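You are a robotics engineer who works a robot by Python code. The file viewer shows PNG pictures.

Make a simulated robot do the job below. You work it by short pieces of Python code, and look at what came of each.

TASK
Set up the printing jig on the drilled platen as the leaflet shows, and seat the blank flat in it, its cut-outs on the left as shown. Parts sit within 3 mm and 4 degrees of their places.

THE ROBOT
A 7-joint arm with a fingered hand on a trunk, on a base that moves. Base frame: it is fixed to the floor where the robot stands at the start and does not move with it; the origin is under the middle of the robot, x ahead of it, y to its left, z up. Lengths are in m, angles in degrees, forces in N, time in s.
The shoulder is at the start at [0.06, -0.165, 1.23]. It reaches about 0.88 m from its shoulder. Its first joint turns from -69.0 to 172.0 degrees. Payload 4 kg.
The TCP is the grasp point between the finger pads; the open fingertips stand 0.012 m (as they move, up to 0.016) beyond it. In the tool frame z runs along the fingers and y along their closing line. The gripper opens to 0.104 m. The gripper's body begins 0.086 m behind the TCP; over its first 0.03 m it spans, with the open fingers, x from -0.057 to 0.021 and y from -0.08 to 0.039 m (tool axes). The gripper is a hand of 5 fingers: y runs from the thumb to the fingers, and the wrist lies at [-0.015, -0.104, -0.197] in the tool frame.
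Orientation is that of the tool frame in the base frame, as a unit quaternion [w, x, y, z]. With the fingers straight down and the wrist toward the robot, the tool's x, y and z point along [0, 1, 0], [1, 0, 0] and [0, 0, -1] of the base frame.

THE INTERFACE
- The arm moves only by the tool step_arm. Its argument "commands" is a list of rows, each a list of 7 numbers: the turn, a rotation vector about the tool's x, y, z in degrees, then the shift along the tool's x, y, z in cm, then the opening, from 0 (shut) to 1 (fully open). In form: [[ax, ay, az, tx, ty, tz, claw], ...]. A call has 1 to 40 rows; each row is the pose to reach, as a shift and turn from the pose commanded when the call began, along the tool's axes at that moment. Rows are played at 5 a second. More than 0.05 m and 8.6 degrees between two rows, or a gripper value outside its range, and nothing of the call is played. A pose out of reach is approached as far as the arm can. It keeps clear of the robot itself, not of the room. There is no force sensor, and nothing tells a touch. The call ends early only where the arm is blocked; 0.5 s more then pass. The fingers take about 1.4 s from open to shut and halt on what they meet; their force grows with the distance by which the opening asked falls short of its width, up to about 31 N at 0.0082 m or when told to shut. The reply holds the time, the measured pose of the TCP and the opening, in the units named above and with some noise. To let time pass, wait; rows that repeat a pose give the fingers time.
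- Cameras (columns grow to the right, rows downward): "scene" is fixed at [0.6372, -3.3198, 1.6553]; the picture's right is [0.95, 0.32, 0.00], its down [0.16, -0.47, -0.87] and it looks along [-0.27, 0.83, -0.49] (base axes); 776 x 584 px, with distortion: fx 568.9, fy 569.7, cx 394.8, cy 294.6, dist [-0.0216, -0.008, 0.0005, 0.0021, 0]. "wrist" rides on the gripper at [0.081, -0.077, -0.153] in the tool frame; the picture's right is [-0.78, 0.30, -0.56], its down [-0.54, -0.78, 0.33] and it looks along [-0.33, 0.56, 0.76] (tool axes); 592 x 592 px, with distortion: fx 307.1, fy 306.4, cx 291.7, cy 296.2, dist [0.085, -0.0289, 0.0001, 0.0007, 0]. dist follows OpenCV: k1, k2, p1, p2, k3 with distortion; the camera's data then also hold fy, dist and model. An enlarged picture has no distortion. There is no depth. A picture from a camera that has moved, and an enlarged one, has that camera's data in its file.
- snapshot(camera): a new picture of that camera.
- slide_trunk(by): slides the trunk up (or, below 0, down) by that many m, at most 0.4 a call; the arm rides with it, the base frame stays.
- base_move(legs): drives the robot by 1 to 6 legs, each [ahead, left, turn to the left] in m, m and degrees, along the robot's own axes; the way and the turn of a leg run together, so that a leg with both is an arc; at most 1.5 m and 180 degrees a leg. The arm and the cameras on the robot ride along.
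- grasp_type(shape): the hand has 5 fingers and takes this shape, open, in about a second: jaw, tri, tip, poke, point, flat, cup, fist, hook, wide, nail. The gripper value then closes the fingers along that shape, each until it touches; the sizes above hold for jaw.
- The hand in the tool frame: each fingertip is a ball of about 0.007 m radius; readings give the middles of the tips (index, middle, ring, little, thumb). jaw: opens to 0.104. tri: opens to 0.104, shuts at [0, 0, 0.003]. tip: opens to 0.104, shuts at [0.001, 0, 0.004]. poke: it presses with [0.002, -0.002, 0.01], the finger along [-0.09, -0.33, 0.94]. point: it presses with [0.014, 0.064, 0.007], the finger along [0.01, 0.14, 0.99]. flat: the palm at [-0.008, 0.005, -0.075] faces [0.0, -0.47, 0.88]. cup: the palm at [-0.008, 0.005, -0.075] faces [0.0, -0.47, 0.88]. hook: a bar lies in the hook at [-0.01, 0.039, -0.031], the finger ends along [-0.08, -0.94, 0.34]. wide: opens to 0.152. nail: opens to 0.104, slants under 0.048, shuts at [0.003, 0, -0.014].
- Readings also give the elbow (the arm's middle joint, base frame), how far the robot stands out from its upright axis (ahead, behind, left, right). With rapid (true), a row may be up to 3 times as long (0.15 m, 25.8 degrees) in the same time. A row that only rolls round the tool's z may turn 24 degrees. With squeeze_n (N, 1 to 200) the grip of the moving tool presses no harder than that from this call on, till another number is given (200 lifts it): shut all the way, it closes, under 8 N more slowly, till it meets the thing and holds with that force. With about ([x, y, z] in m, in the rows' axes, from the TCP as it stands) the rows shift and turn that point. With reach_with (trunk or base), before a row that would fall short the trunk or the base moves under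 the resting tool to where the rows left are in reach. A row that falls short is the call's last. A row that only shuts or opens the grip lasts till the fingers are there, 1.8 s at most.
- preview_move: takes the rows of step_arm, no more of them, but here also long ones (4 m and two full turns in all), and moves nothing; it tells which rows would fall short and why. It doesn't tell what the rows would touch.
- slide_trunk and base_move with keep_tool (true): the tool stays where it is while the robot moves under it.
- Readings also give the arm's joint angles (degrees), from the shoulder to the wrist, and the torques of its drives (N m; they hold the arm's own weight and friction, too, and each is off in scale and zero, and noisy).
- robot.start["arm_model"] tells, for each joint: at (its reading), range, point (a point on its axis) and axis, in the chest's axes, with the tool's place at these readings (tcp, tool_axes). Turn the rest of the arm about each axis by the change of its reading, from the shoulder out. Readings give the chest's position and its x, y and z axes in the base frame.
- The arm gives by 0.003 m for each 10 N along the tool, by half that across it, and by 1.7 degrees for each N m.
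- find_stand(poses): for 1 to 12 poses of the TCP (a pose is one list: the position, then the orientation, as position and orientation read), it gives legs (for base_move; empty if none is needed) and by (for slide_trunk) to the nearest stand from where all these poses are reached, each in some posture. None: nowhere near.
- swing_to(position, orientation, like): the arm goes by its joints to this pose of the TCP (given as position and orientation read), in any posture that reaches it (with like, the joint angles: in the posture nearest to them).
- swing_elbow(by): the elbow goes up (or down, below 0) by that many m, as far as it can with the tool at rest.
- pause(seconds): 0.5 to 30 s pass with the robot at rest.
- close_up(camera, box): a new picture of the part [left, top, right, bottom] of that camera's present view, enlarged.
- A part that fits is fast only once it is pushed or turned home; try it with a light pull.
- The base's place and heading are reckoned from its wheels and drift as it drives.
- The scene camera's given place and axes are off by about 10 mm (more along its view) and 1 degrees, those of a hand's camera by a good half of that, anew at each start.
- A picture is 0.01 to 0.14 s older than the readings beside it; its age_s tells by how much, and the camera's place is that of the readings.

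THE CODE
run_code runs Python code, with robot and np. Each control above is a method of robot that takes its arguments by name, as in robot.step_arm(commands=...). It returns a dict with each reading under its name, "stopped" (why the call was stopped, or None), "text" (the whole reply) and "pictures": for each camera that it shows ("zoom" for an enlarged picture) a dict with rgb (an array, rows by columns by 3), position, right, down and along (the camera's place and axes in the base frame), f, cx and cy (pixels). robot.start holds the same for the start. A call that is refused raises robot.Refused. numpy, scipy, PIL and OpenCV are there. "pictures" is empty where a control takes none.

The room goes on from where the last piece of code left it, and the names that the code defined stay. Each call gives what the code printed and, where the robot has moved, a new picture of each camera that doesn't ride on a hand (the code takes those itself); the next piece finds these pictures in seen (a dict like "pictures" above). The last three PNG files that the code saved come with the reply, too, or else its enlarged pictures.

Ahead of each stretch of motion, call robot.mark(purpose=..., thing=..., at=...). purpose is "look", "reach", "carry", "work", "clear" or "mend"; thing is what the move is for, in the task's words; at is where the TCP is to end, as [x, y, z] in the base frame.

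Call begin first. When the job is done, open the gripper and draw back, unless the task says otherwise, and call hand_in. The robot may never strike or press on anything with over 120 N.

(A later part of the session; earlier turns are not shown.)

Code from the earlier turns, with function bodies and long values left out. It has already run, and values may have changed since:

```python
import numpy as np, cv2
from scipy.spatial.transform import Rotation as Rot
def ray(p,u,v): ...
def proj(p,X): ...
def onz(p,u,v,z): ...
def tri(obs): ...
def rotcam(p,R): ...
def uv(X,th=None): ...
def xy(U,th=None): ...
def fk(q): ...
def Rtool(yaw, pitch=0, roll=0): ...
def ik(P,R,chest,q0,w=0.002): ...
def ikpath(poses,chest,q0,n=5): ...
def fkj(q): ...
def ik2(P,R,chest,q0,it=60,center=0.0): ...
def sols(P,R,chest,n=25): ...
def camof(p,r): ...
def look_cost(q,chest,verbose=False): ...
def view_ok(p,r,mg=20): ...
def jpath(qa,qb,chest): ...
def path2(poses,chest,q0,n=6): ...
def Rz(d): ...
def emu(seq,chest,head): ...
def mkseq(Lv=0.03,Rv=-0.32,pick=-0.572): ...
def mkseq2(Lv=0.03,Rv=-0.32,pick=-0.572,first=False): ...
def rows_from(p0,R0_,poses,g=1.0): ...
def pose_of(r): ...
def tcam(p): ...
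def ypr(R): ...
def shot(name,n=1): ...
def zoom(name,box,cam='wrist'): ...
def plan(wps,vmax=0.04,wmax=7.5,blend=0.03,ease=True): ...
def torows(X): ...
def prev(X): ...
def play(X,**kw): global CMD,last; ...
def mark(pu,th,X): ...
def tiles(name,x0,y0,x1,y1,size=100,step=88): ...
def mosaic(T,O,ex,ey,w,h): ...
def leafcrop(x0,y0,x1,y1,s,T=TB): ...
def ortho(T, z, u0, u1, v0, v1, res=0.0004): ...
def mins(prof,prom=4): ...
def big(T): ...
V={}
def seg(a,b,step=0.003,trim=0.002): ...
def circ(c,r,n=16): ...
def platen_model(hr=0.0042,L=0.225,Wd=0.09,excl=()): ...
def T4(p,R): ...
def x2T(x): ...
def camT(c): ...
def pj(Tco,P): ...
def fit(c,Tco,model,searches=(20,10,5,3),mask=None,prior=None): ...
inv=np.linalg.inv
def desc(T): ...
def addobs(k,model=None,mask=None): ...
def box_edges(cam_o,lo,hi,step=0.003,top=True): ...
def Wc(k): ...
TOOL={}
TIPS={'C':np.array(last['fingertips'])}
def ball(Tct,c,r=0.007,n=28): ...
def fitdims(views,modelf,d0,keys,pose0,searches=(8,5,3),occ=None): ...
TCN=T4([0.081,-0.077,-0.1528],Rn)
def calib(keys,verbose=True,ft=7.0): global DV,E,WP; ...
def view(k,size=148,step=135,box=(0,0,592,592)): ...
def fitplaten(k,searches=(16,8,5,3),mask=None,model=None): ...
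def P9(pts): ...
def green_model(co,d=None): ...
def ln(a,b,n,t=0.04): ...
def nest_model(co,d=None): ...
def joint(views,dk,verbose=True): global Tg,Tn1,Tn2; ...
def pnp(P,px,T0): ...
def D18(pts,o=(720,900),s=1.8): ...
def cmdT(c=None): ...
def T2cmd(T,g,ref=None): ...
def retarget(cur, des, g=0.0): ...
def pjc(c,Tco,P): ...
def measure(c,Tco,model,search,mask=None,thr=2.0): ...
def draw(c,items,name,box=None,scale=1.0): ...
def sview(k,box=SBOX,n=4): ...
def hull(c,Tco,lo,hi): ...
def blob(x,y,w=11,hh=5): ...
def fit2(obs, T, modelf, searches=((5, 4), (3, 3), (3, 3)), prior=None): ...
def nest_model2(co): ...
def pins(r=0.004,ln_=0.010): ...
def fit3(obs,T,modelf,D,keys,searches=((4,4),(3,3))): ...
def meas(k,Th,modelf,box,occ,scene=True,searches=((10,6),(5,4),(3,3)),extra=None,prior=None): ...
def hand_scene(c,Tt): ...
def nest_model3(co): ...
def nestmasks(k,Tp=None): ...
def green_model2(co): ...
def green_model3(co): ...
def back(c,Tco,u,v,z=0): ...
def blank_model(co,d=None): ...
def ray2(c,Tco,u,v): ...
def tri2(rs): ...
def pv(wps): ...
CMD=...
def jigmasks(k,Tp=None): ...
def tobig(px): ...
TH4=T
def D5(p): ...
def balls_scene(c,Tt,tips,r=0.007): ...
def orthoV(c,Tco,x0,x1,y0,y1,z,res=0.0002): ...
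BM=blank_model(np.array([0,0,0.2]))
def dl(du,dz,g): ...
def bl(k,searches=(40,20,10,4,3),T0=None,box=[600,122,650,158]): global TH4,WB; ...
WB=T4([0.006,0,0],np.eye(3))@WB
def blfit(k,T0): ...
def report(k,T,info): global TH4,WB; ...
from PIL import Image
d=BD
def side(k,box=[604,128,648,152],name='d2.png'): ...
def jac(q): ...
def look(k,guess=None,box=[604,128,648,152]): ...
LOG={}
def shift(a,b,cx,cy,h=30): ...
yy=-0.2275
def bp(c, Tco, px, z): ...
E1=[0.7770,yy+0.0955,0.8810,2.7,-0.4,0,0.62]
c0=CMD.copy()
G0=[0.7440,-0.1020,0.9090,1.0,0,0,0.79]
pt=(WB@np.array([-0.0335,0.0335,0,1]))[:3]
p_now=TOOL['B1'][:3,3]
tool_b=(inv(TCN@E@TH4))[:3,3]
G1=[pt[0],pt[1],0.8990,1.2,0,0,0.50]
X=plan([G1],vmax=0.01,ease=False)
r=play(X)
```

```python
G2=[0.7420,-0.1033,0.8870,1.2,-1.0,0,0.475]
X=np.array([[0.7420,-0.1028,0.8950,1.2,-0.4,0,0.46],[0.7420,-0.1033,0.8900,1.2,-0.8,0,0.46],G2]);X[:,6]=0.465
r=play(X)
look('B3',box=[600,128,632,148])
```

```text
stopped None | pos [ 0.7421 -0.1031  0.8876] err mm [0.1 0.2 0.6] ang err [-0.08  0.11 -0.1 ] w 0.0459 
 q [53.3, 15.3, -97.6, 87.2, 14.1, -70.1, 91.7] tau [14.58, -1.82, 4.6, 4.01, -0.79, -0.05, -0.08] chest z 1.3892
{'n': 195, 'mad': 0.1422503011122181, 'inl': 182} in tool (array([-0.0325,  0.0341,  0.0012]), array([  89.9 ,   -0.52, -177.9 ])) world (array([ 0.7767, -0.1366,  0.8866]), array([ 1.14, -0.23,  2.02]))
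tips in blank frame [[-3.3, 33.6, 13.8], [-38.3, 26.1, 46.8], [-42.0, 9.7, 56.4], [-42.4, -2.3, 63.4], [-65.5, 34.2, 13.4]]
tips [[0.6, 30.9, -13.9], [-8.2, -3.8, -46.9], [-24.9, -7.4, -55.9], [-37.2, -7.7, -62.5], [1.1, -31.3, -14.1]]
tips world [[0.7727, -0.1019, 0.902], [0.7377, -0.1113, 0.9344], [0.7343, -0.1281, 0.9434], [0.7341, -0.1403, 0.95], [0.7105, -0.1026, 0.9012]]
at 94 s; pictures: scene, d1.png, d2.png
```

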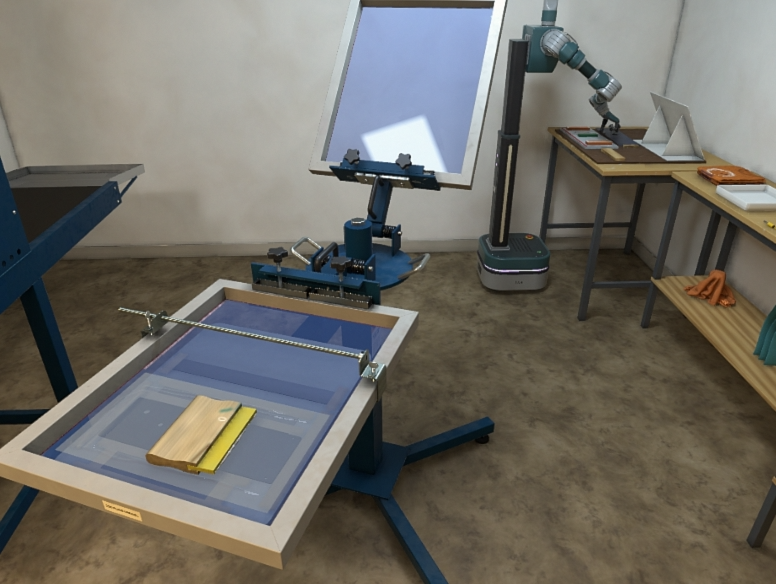

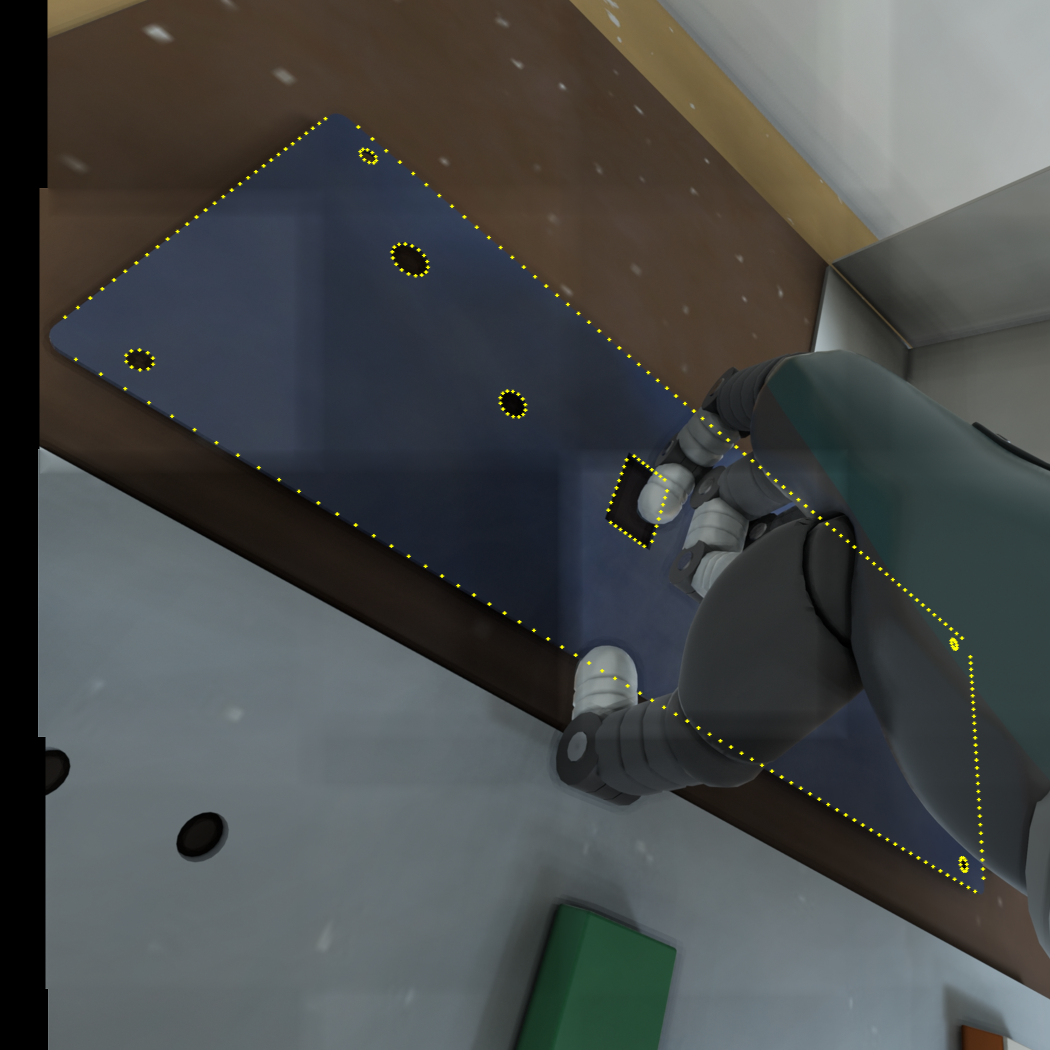

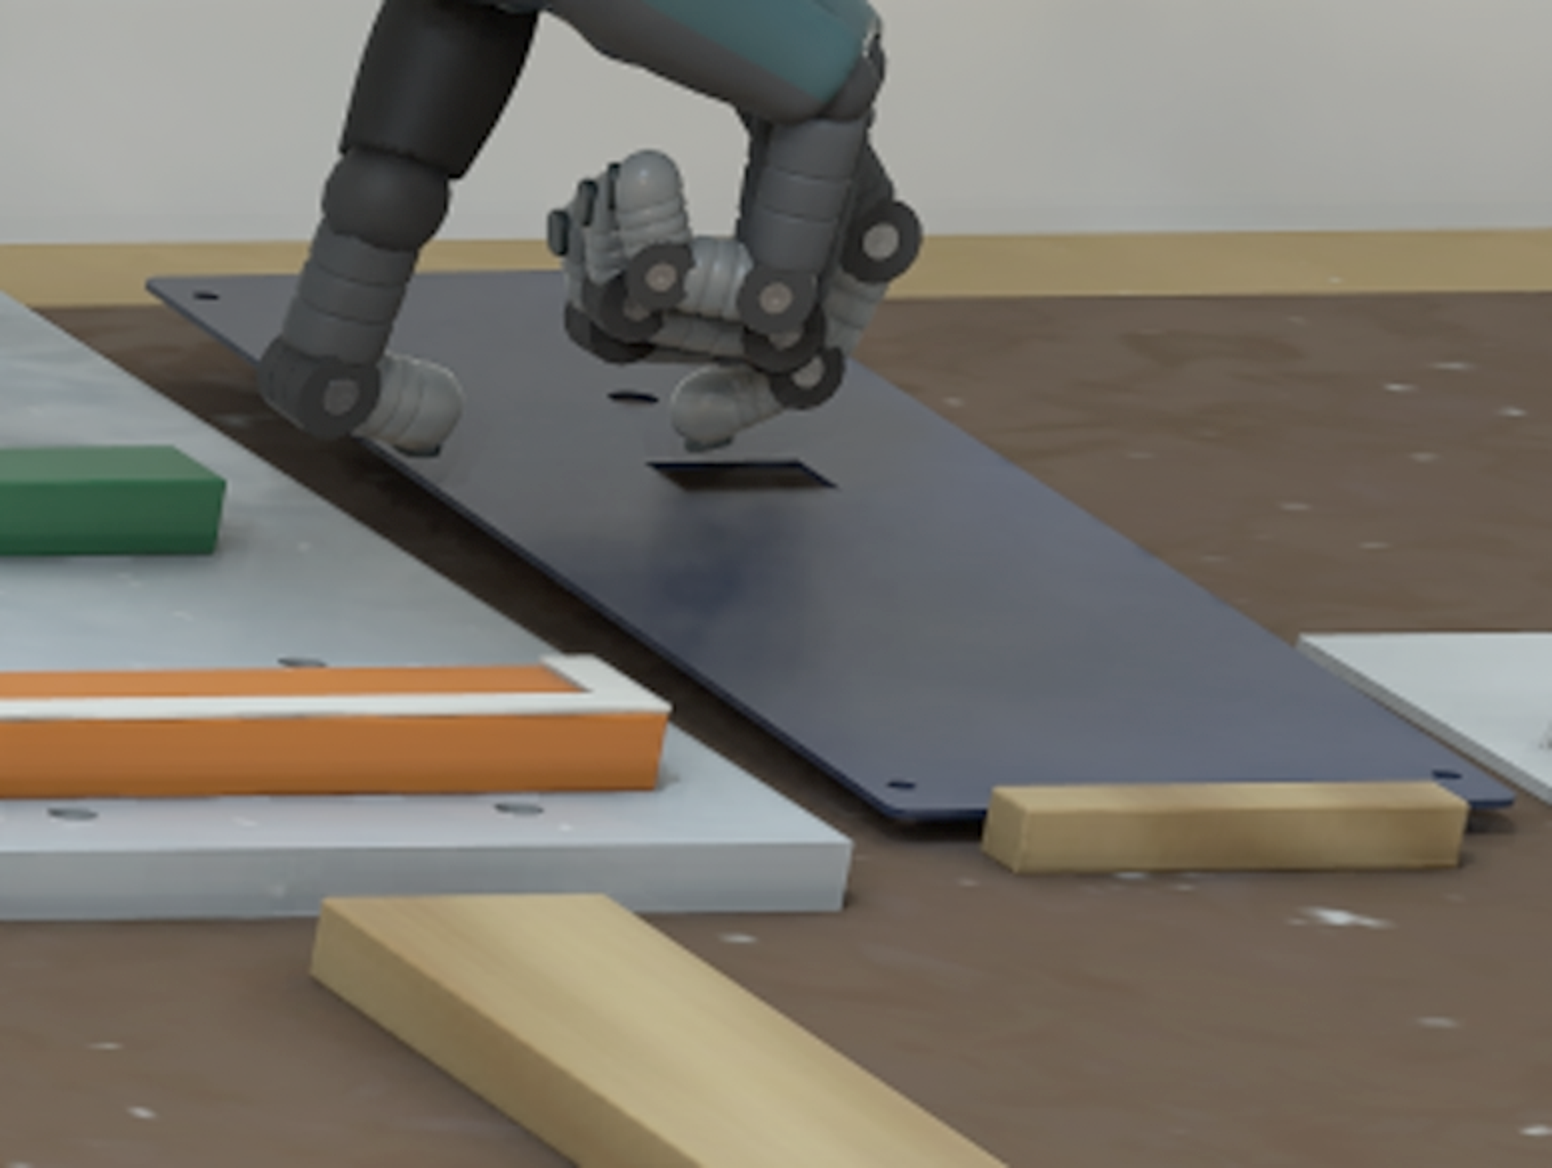

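```python
G3=[0.7420,-0.1033,0.9040,1.2,-0.5,0,0.465]
mark('mend','blank',G3)
r=play(np.array([[0.7420,-0.1033,0.8960,1.2,-0.8,0,0.465],G3]))
r=robot.grasp_type(shape='tip');last=r;CMD[6]=1.0
G4=[0.7425,-0.1033,0.9010,1.2,-0.5,0,0.51]
mark('reach','blank',[0.7425,-0.1033,0.884])
X=plan([G4],vmax=0.01,ease=False);X=np.vstack([X,X[-1]])
r=play(X)
look('B4',box=[600,128,632,148])
```

```text
stopped None | pos [ 0.7418 -0.104   0.9036] err mm [-0.2 -0.7 -0.4] ang err [-0.24  0.25  0.03] w 0.0479 
 q [54.4, 16.2, -96.4, 89.9, 15.8, -72.1, 90.6] tau [14.5, -2.56, 4.94, 4.01, -0.58, 0.02, -0.15] chest z 1.3892
stopped None | pos [ 0.7428 -0.1025  0.9009] err mm [ 0.3  0.8 -0.1] ang err [-0.09  0.25  0.03] w 0.052 
 q [54.7, 15.9, -97.2, 89.1, 15.9, -71.3, 91.1] tau [15.08, -1.89, 4.65, 3.62, -0.72, -0.03, -0.03] chest z 1.3897
{'n': 202, 'mad': 0.16649129113012773, 'inl': 186} in tool (array([-0.0327,  0.0337,  0.0145]), array([  89.93,   -0.02, -178.  ])) world (array([ 0.7767, -0.1359,  0.886 ]), array([ 1.13, -0.18,  2.05]))
tips in blank frame [[-1.4, 33.1, 9.7], [-38.1, 26.8, 60.7], [-40.4, 10.4, 69.9], [-41.9, 0.1, 75.1], [-68.7, 33.4, 10.6]]
tips [[0.1, 32.2, 3.7], [-8.0, -4.4, -47.1], [-24.7, -6.7, -55.7], [-35.2, -8.2, -60.5], [0.3, -35.1, 2.8]]
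tips world [[0.775, -0.1018, 0.8973], [0.7383, -0.1106, 0.948], [0.7363, -0.1274, 0.9566], [0.735, -0.1379, 0.9613], [0.7077, -0.1029, 0.8979]]
at 99 s; pictures: scene, d1.png, d2.png
```

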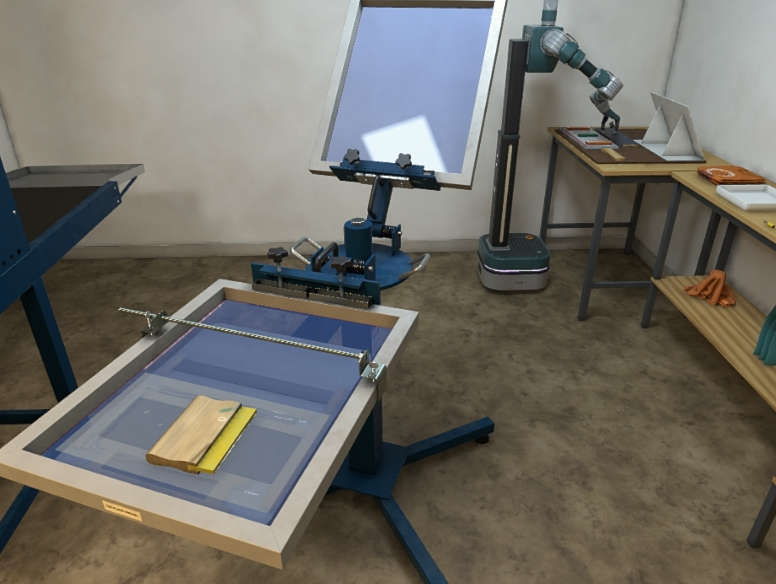

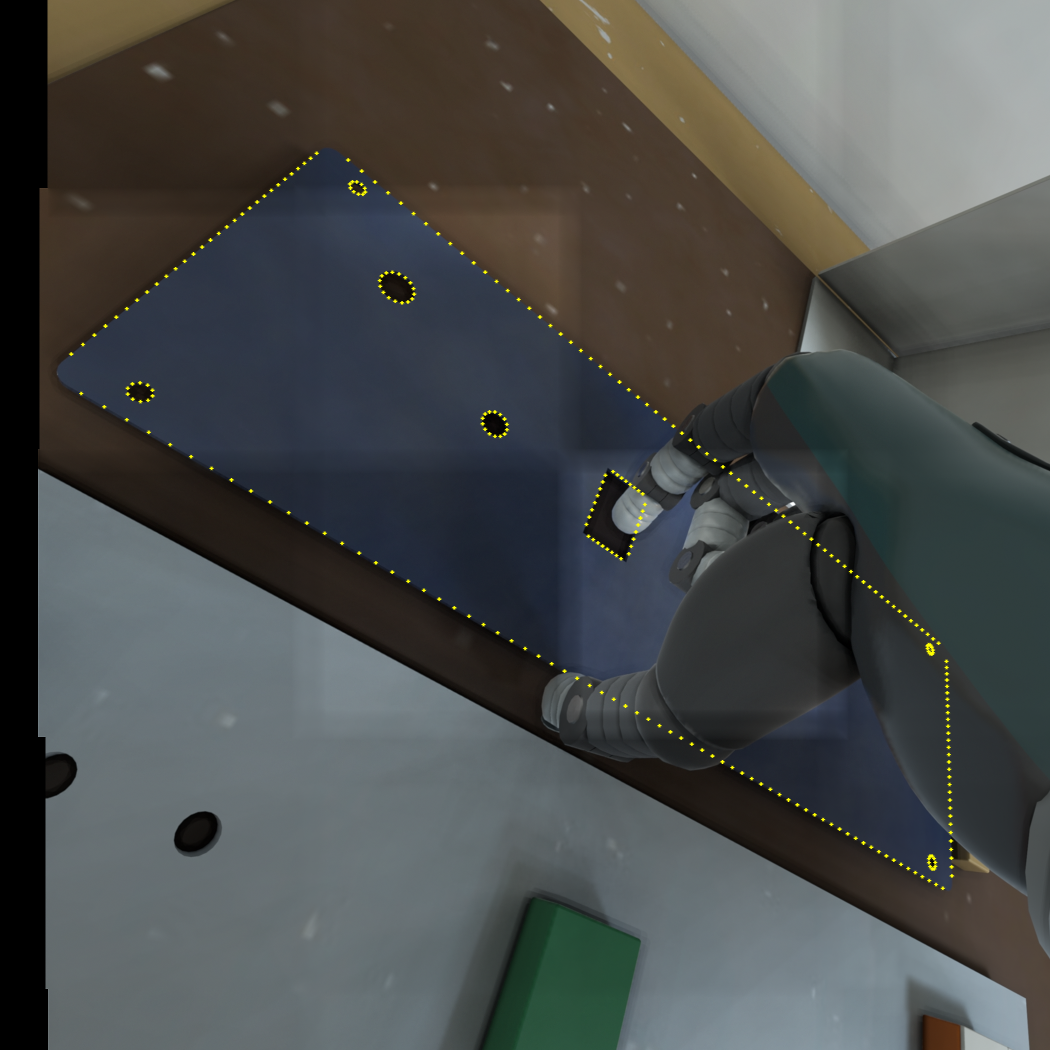

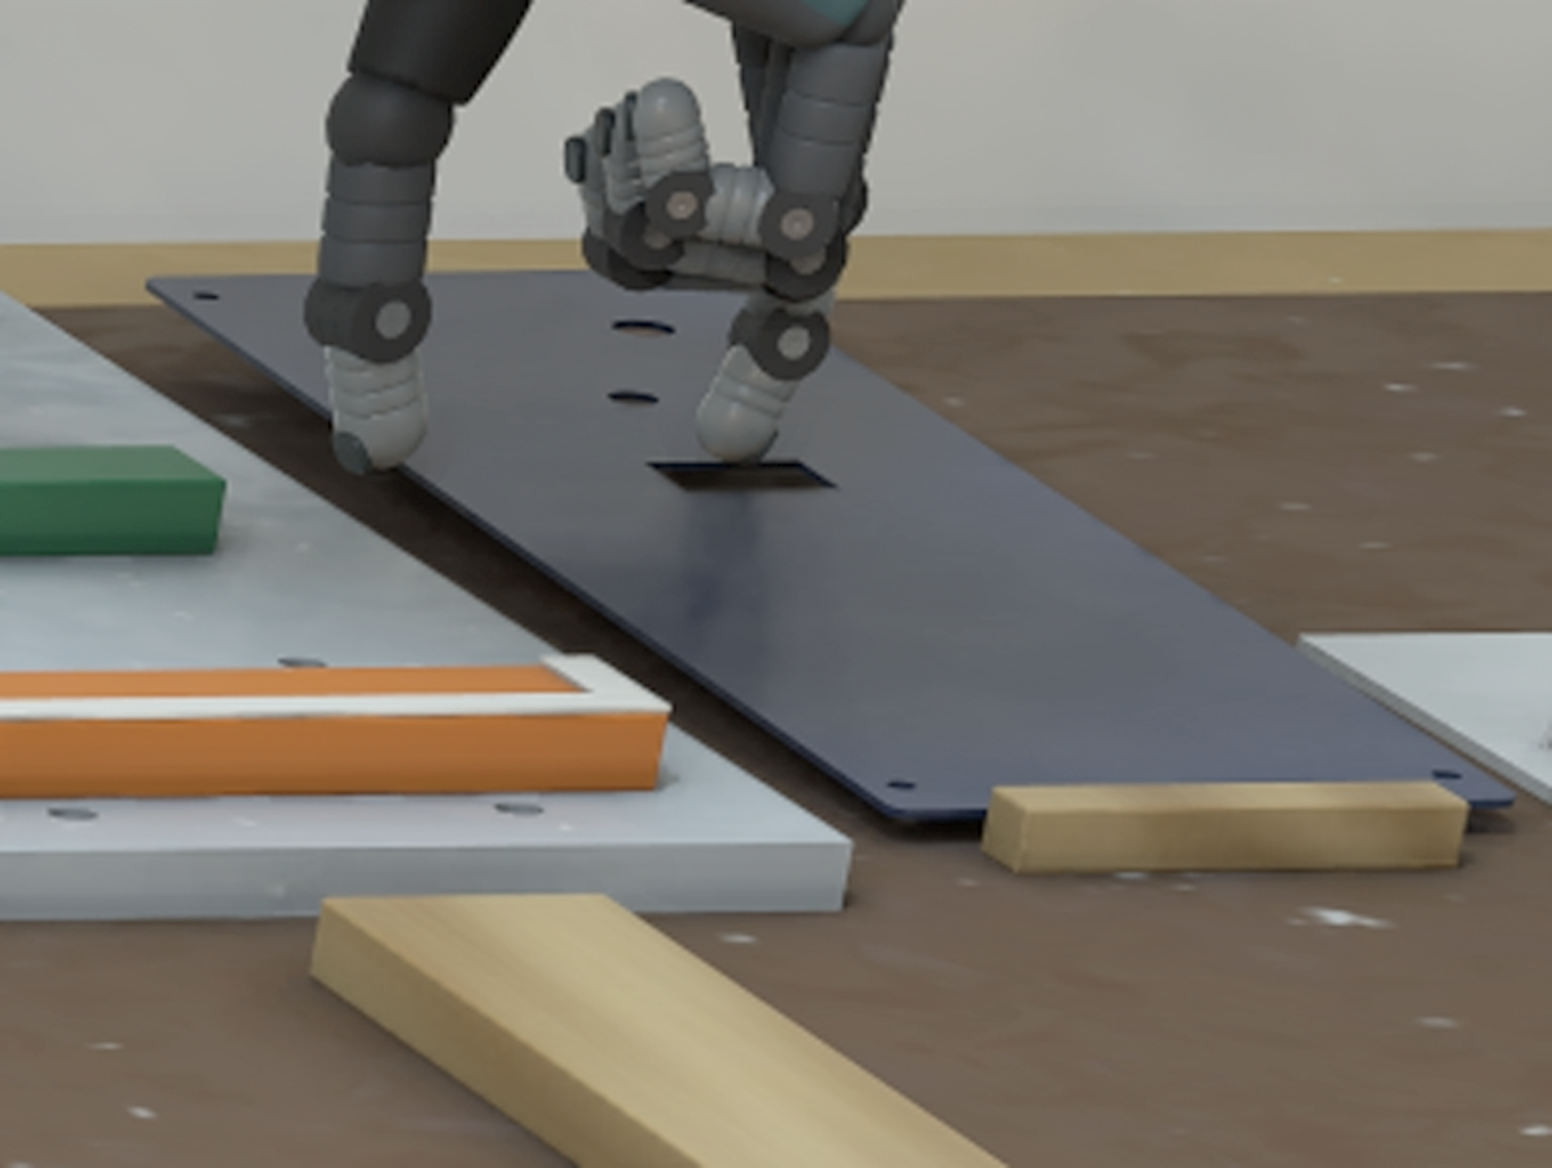

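```python
u0,v0=0.7442,-0.1028
W=[u0,v0,0.8845,1.2,-1.0,0,0.30]
X=np.array([[0.7438,v0,0.8960,1.2,-0.8,0,0.51],[u0,v0,0.8905,1.2,-1.0,0,0.51],[u0,v0,0.8862,1.2,-1.0,0,0.51],[u0,v0,0.8845,1.2,-1.0,0,0.51],
            [u0,v0,0.8845,1.2,-1.0,0,0.42]]+[W]*4)
r=play(X,squeeze_n=15)
look('B5',box=[600,128,632,148])
```

```text
stopped None | pos [ 0.744  -0.1021  0.8832] err mm [-0.2  0.7 -1.3] ang err [ 0.01  0.17 -0.01] w 0.0312 
 q [53.1, 15.0, -97.5, 86.3, 13.9, -69.3, 91.7] tau [14.95, -2.49, 4.67, 3.82, -0.63, -0.07, -0.15] chest z 1.3897
{'n': 81, 'mad': 0.3634878099402836, 'inl': 52} in tool (array([-0.0352,  0.0353, -0.0025]), array([  88.16,   -4.49, -175.9 ])) world (array([ 0.78  , -0.1384,  0.8861]), array([2.94, 3.92, 4.2 ]))
tips in blank frame [[-13.6, 34.9, -9.5], [-41.0, 32.5, 48.3], [-43.9, 15.6, 56.2], [-47.6, 3.7, 61.2], [-55.9, 36.1, -11.6]]
tips [[-0.2, 20.1, 3.4], [-7.5, -2.5, -56.0], [-25.0, -4.3, -62.9], [-37.3, -7.3, -67.3], [-0.2, -22.2, 2.1]]
tips world [[0.7641, -0.1019, 0.8801], [0.7408, -0.1097, 0.9392], [0.7393, -0.1272, 0.946], [0.7365, -0.1396, 0.9504], [0.7218, -0.1028, 0.8808]]
at 102 s; pictures: scene, d1.png, d2.png
```

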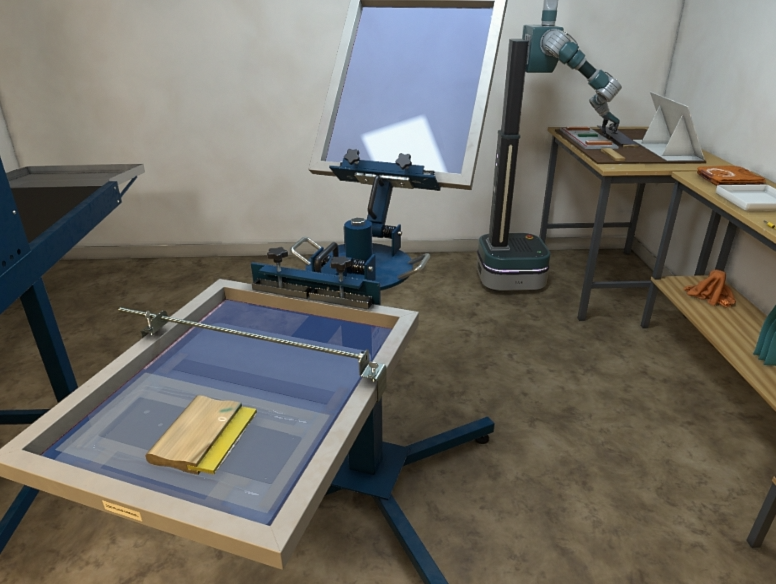

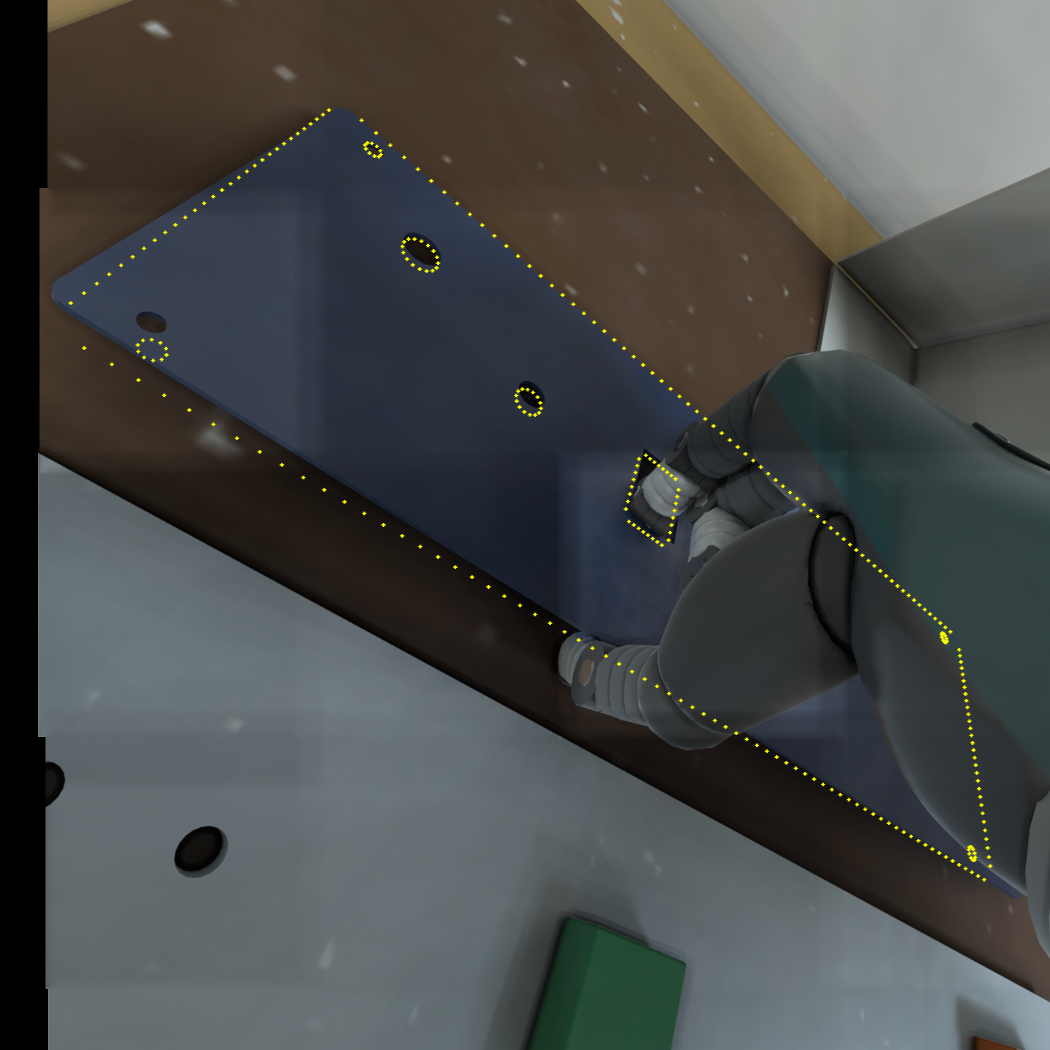

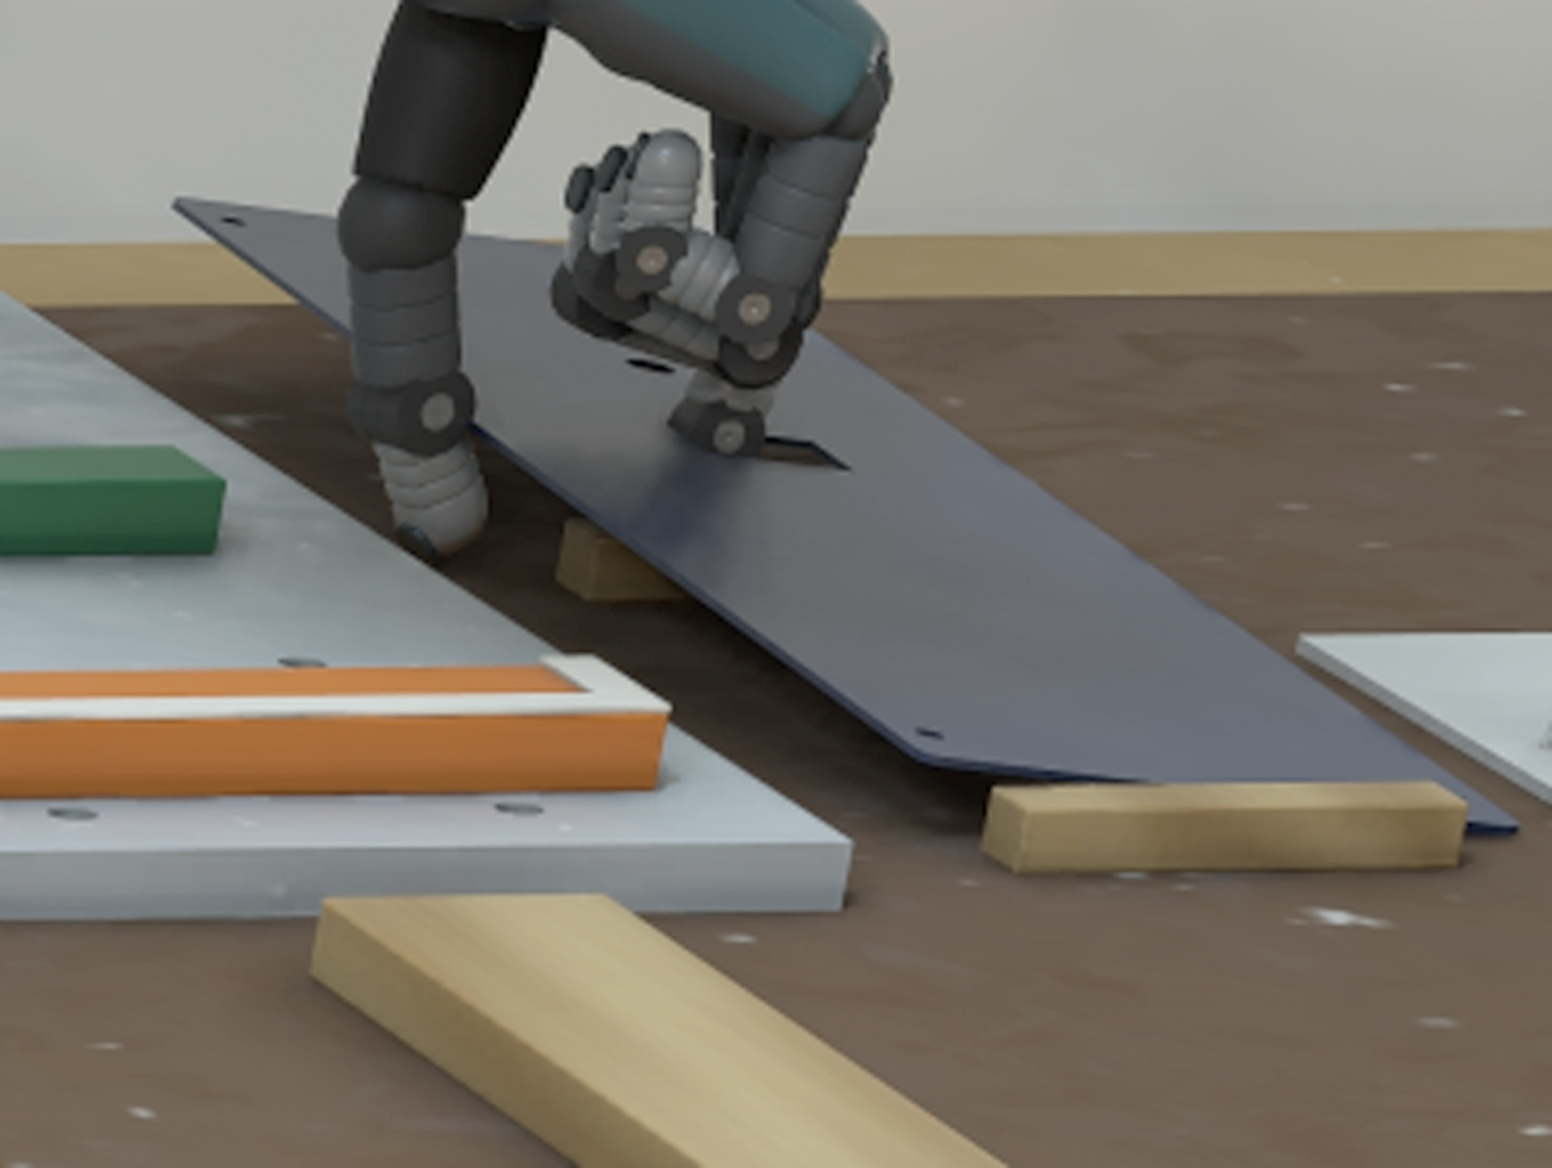

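```python
k='B5'
P=[(d['hx'],d['hy'],0),(d['ax'],d['ay'],0),(d['bx'],d['by'],0),(-d['hx'],d['hy'],0),(d['cx']+d['cw'],d['cy']+d['cl'],0),(-d['W'],-d['L'],0)]
px=2*np.array([(373,148),(421,249),(531,394),(151,322),(645,450),(1021,897)])+[0.5,200.5]
T=pnp(P,px,TH4);print(desc(Wc(k)@T))
HT=np.array([[1270,1160],[1400,1000],[1560,900],[1720,900],[2400,1250],[2400,2400],[2080,2100],[2060,1960],[1820,1760],[1700,1520],[1400,1720],[1120,1620],[1100,1470],[1320,1470],[1360,1330],[1300,1260]],float)
V[k]['occ']=[HT]
T,info=fit(V[k],T,BM,searches=(8,4,3));report(k,T,info)
draw(V[k],[(T,BM,(255,255,0))],'d1.png',box=[0,200,2100,2300],scale=0.5)
im=np.clip((V[k]['rgb']/255.)**0.6*255,0,255).astype(np.uint8);Image.fromarray(im[950:1700,1000:1600]).resize((1200,1500),Image.BICUBIC).save('a.png')
c=sview('B5z',box=[606,132,620,143],n=16);im=np.clip((c['rgb']/255.)**0.6*255,0,255).astype(np.uint8);Image.fromarray(cv2.resize(im[200:340,230:520],None,fx=5,fy=5,interpolation=cv2.INTER_CUBIC)).save('b.png')
cor=np.array([[-.0575,-.18,-.002],[.0575,-.18,-.002],[.0575,.18,-.002],[-.0575,.18,-.002]]);print(np.round((WB@np.c_[cor,np.ones(4)].T).T[:,:3],4))
```

```text
pnp rms 1.4722742061118892
(array([ 0.7786, -0.1379,  0.8912]), array([2.3 , 8.15, 3.61]))
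{'n': 172, 'mad': 0.0966657059727509, 'inl': 157} in tool (array([-0.0344,  0.0342, -0.0072]), array([  89.38,   -7.98, -176.98])) world (array([ 0.7788, -0.1376,  0.8908]), array([1.73, 7.41, 3.14]))
tips in blank frame [[-12.1, 33.7, -14.2], [-42.8, 29.5, 41.8], [-45.7, 12.4, 49.3], [-49.4, 0.4, 53.8], [-54.2, 33.9, -18.8]]
[[ 0.7257 -0.3189  0.8865]
 [ 0.8397 -0.3155  0.8717]
 [ 0.8313  0.0439  0.8912]
 [ 0.7173  0.0404  0.906 ]]
at 102 s; pictures: d1.png, a.png, b.png
```

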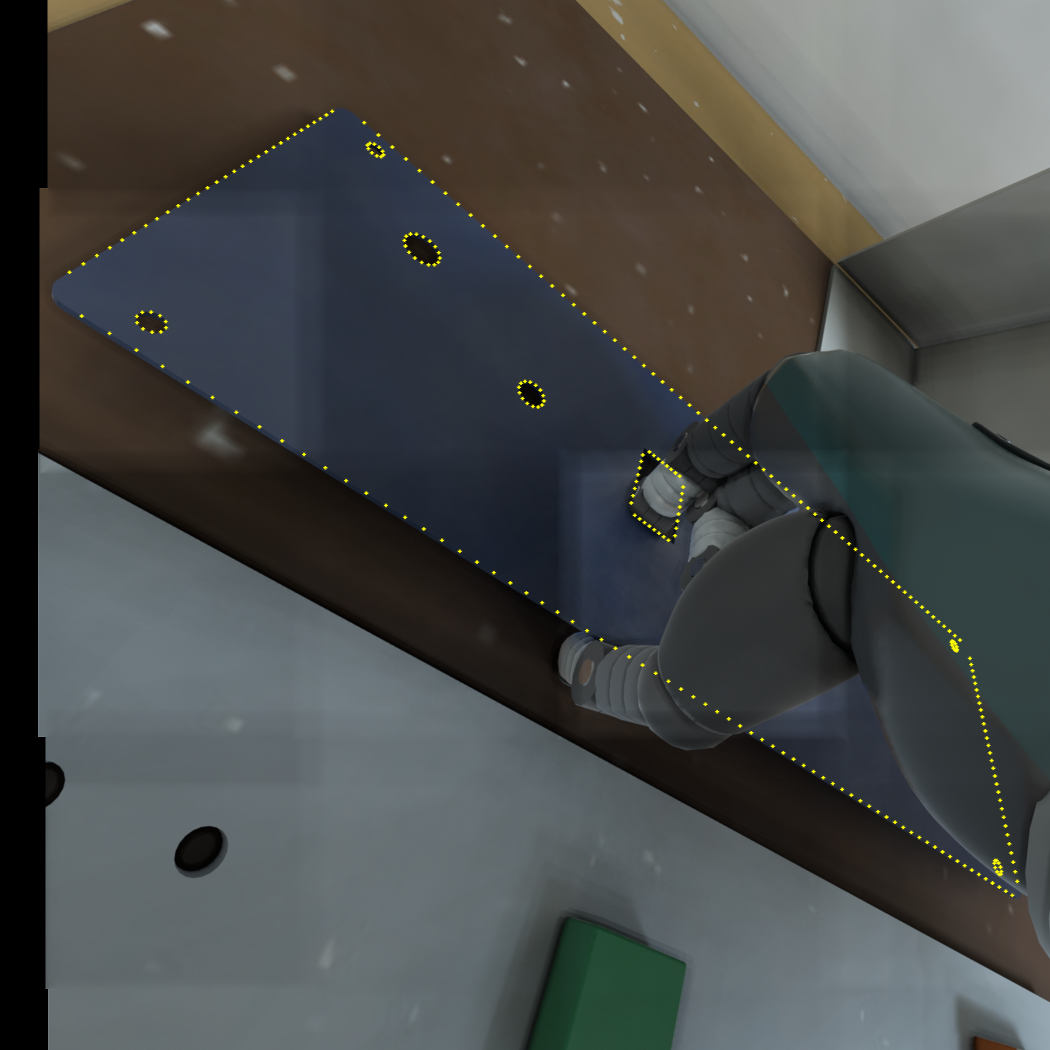

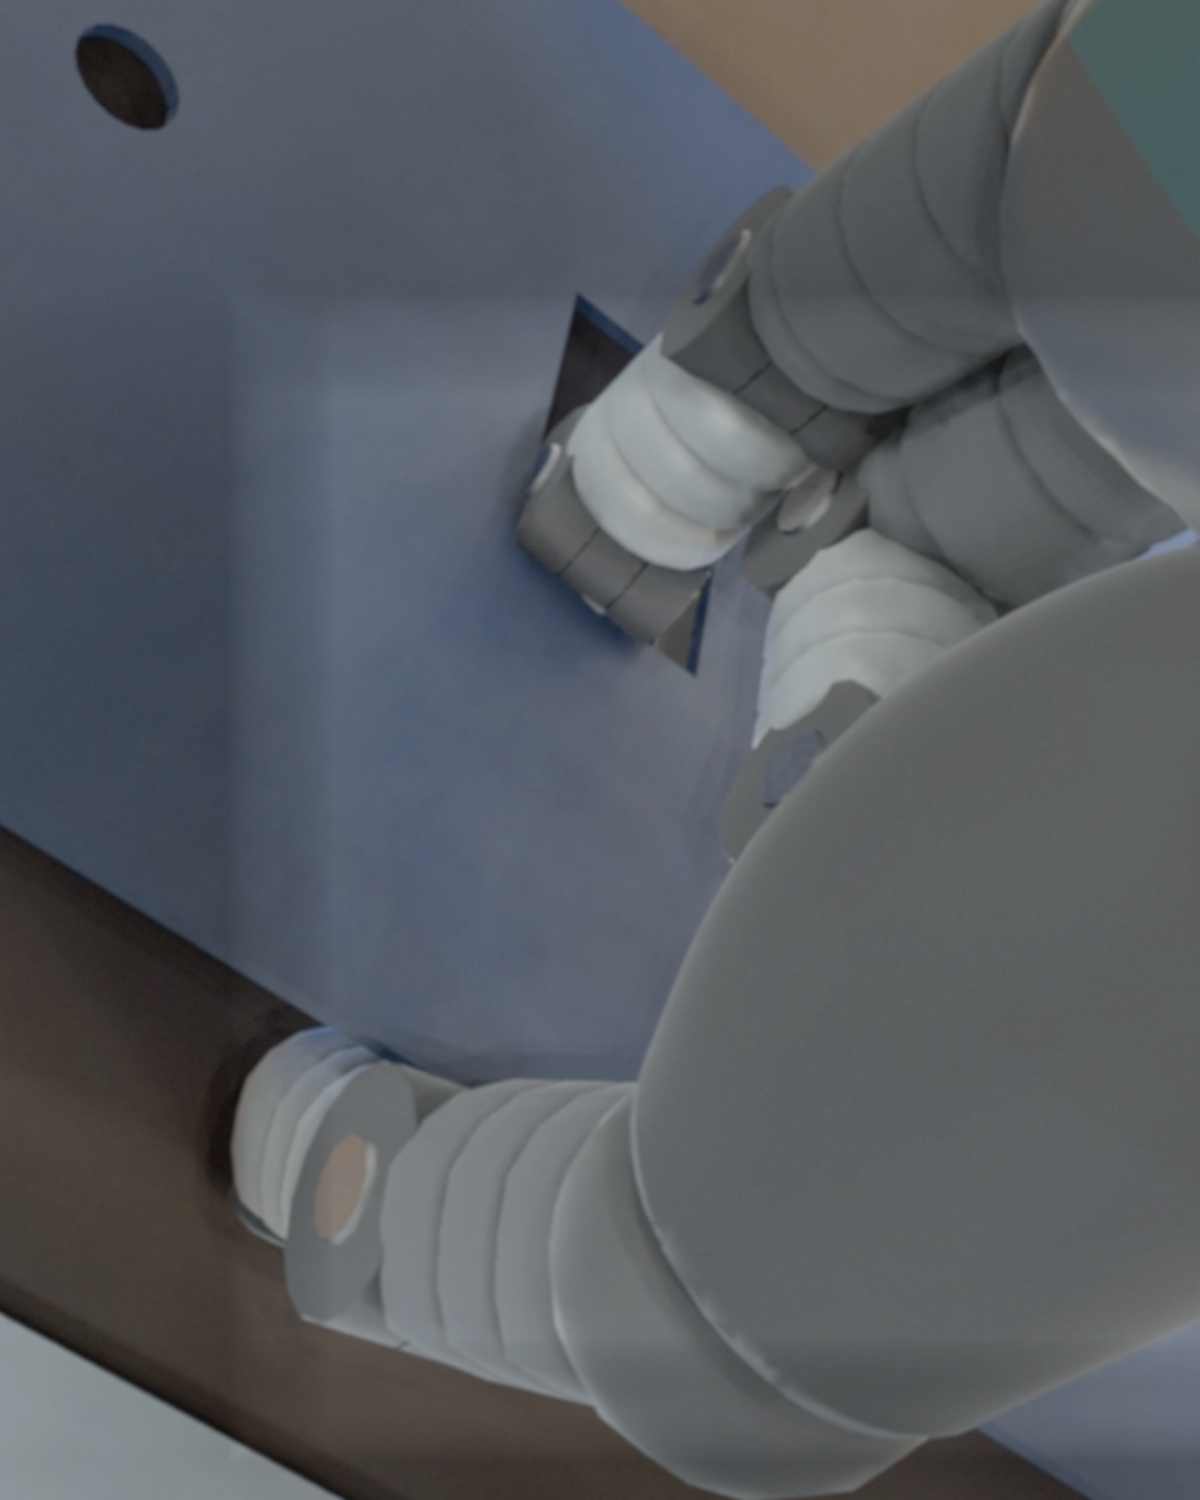

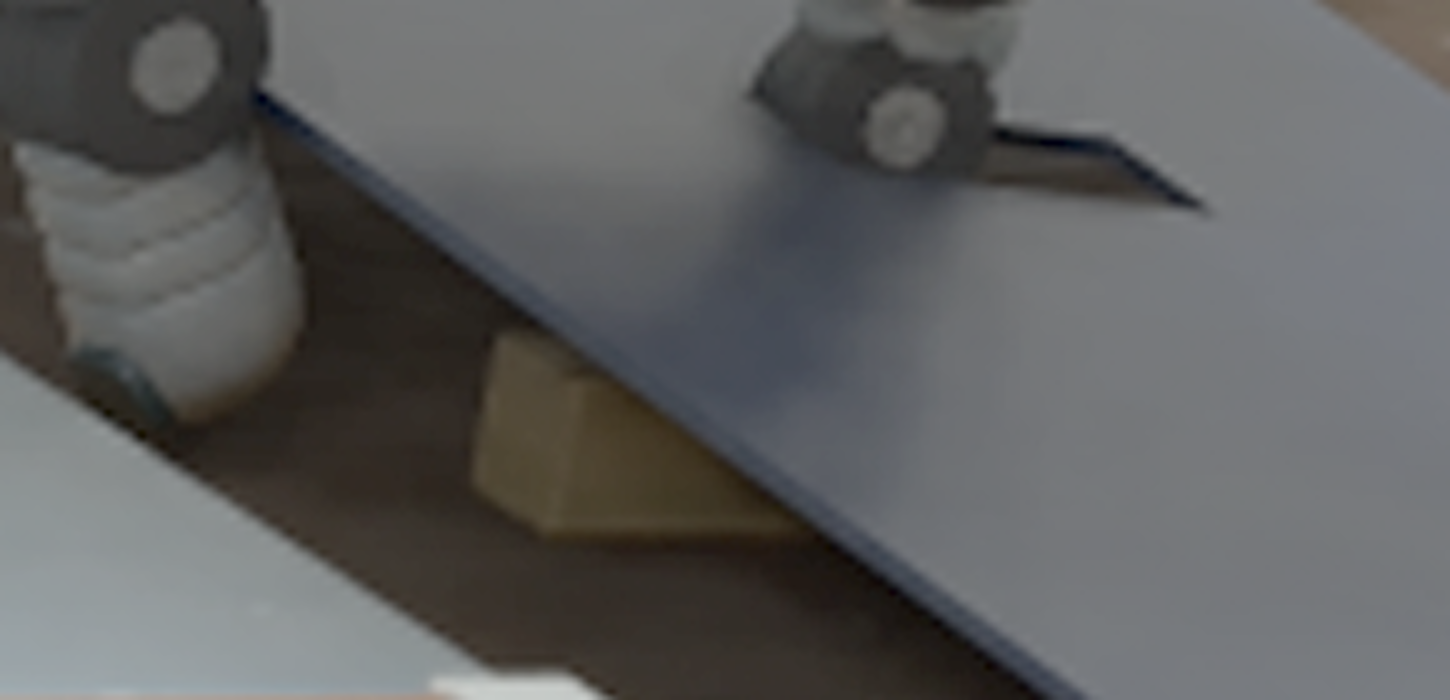

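```python
X=np.array([[0.7440,v0,0.8860,1.2,-0.5,0,0.25],[0.7432,v0,0.8900,1.2,1.2,0.3,0.25],[0.7420,v0,0.8950,1.0,3.5,0.7,0.25],[0.7405,v0,0.9000,0.8,5.7,1.0,0.25],[0.7395,v0,0.9025,0.7,6.8,1.2,0.25]])
mark('carry','blank',[0.5737,-0.1003,0.897])
r=play(X)
def look2(k,box=[596,124,632,148],guess=None,rots=(0,)):
    global WB
    view(k);V[k]['occ']=[HT];best=None;T0=TH4 if guess is None else guess
    piv=T4([-0.0347,0.0337,0],np.eye(3))
    for rx in(0,-2,2):
        for ry in(0,-3,3):
            for rz in rots:
                T=T0@piv@T4([0,0,0],Rot.from_euler('xyz',[rx,ry,rz],degrees=True).as_matrix())@inv(piv)
                try: T,info=fit(V[k],T,BM,searches=(40,24,12,6,3))
                except Exception: continue
                if best is None or info['inl']>best[1]['inl']:best=(T,info)
            if best and best[1]['inl']>140:break
        if best and best[1]['inl']>140:break
    T,info=best;report(k,T,info);LOG[k]=last
    print('tips',np.round(TIPS[k][[0,4]]*1e3,1).tolist(),'world',np.round((TOOL[k]@np.c_[TIPS[k],np.ones(5)].T).T[[0,4],:3],4).tolist())
    print('lower corners (near R, far R, far L, near L)',np.round((WB@np.c_[cor,np.ones(4)].T).T[:,:3],4).tolist())
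    draw(V[k],[(T,BM,(255,255,0))],'d1.png',box=[0,200,2300,2300],scale=0.45);side(k,box)
look2('B6')
```

```text
stopped None | pos [ 0.7391 -0.1017  0.9018] err mm [-0.4  1.1 -0.7] ang err [-0.1   0.1   0.28] w 0.021 
 q [56.2, 16.0, -95.3, 87.6, 25.8, -69.7, 87.0] tau [16.46, -2.67, 5.71, 4.74, -0.66, -0.11, -0.05] chest z 1.3876
{'n': 61, 'mad': 0.21351289759289174, 'inl': 43} in tool (array([-0.0338,  0.0304, -0.0073]), array([  88.63,  -16.74, -177.65])) world (array([ 0.7704, -0.1359,  0.9041]), array([ 2.49, 23.48,  4.23]))
tips in blank frame [[-12.3, 34.3, -15.6], [-45.0, 29.1, 38.9], [-48.9, 11.9, 45.5], [-52.4, -0.7, 49.3], [-41.6, 33.2, -23.2]]
tips [[0.7, 13.7, 2.8], [-0.8, -16.5, 1.6]] world [[0.7524, -0.1007, 0.8974], [0.7225, -0.1026, 0.9022]]
lower corners (near R, far R, far L, near L) [[0.7194, -0.3176, 0.913], [0.8248, -0.313, 0.8672], [0.8198, 0.0461, 0.8916], [0.7144, 0.0415, 0.9374]]
at 103 s; pictures: scene, d1.png, d2.png
```

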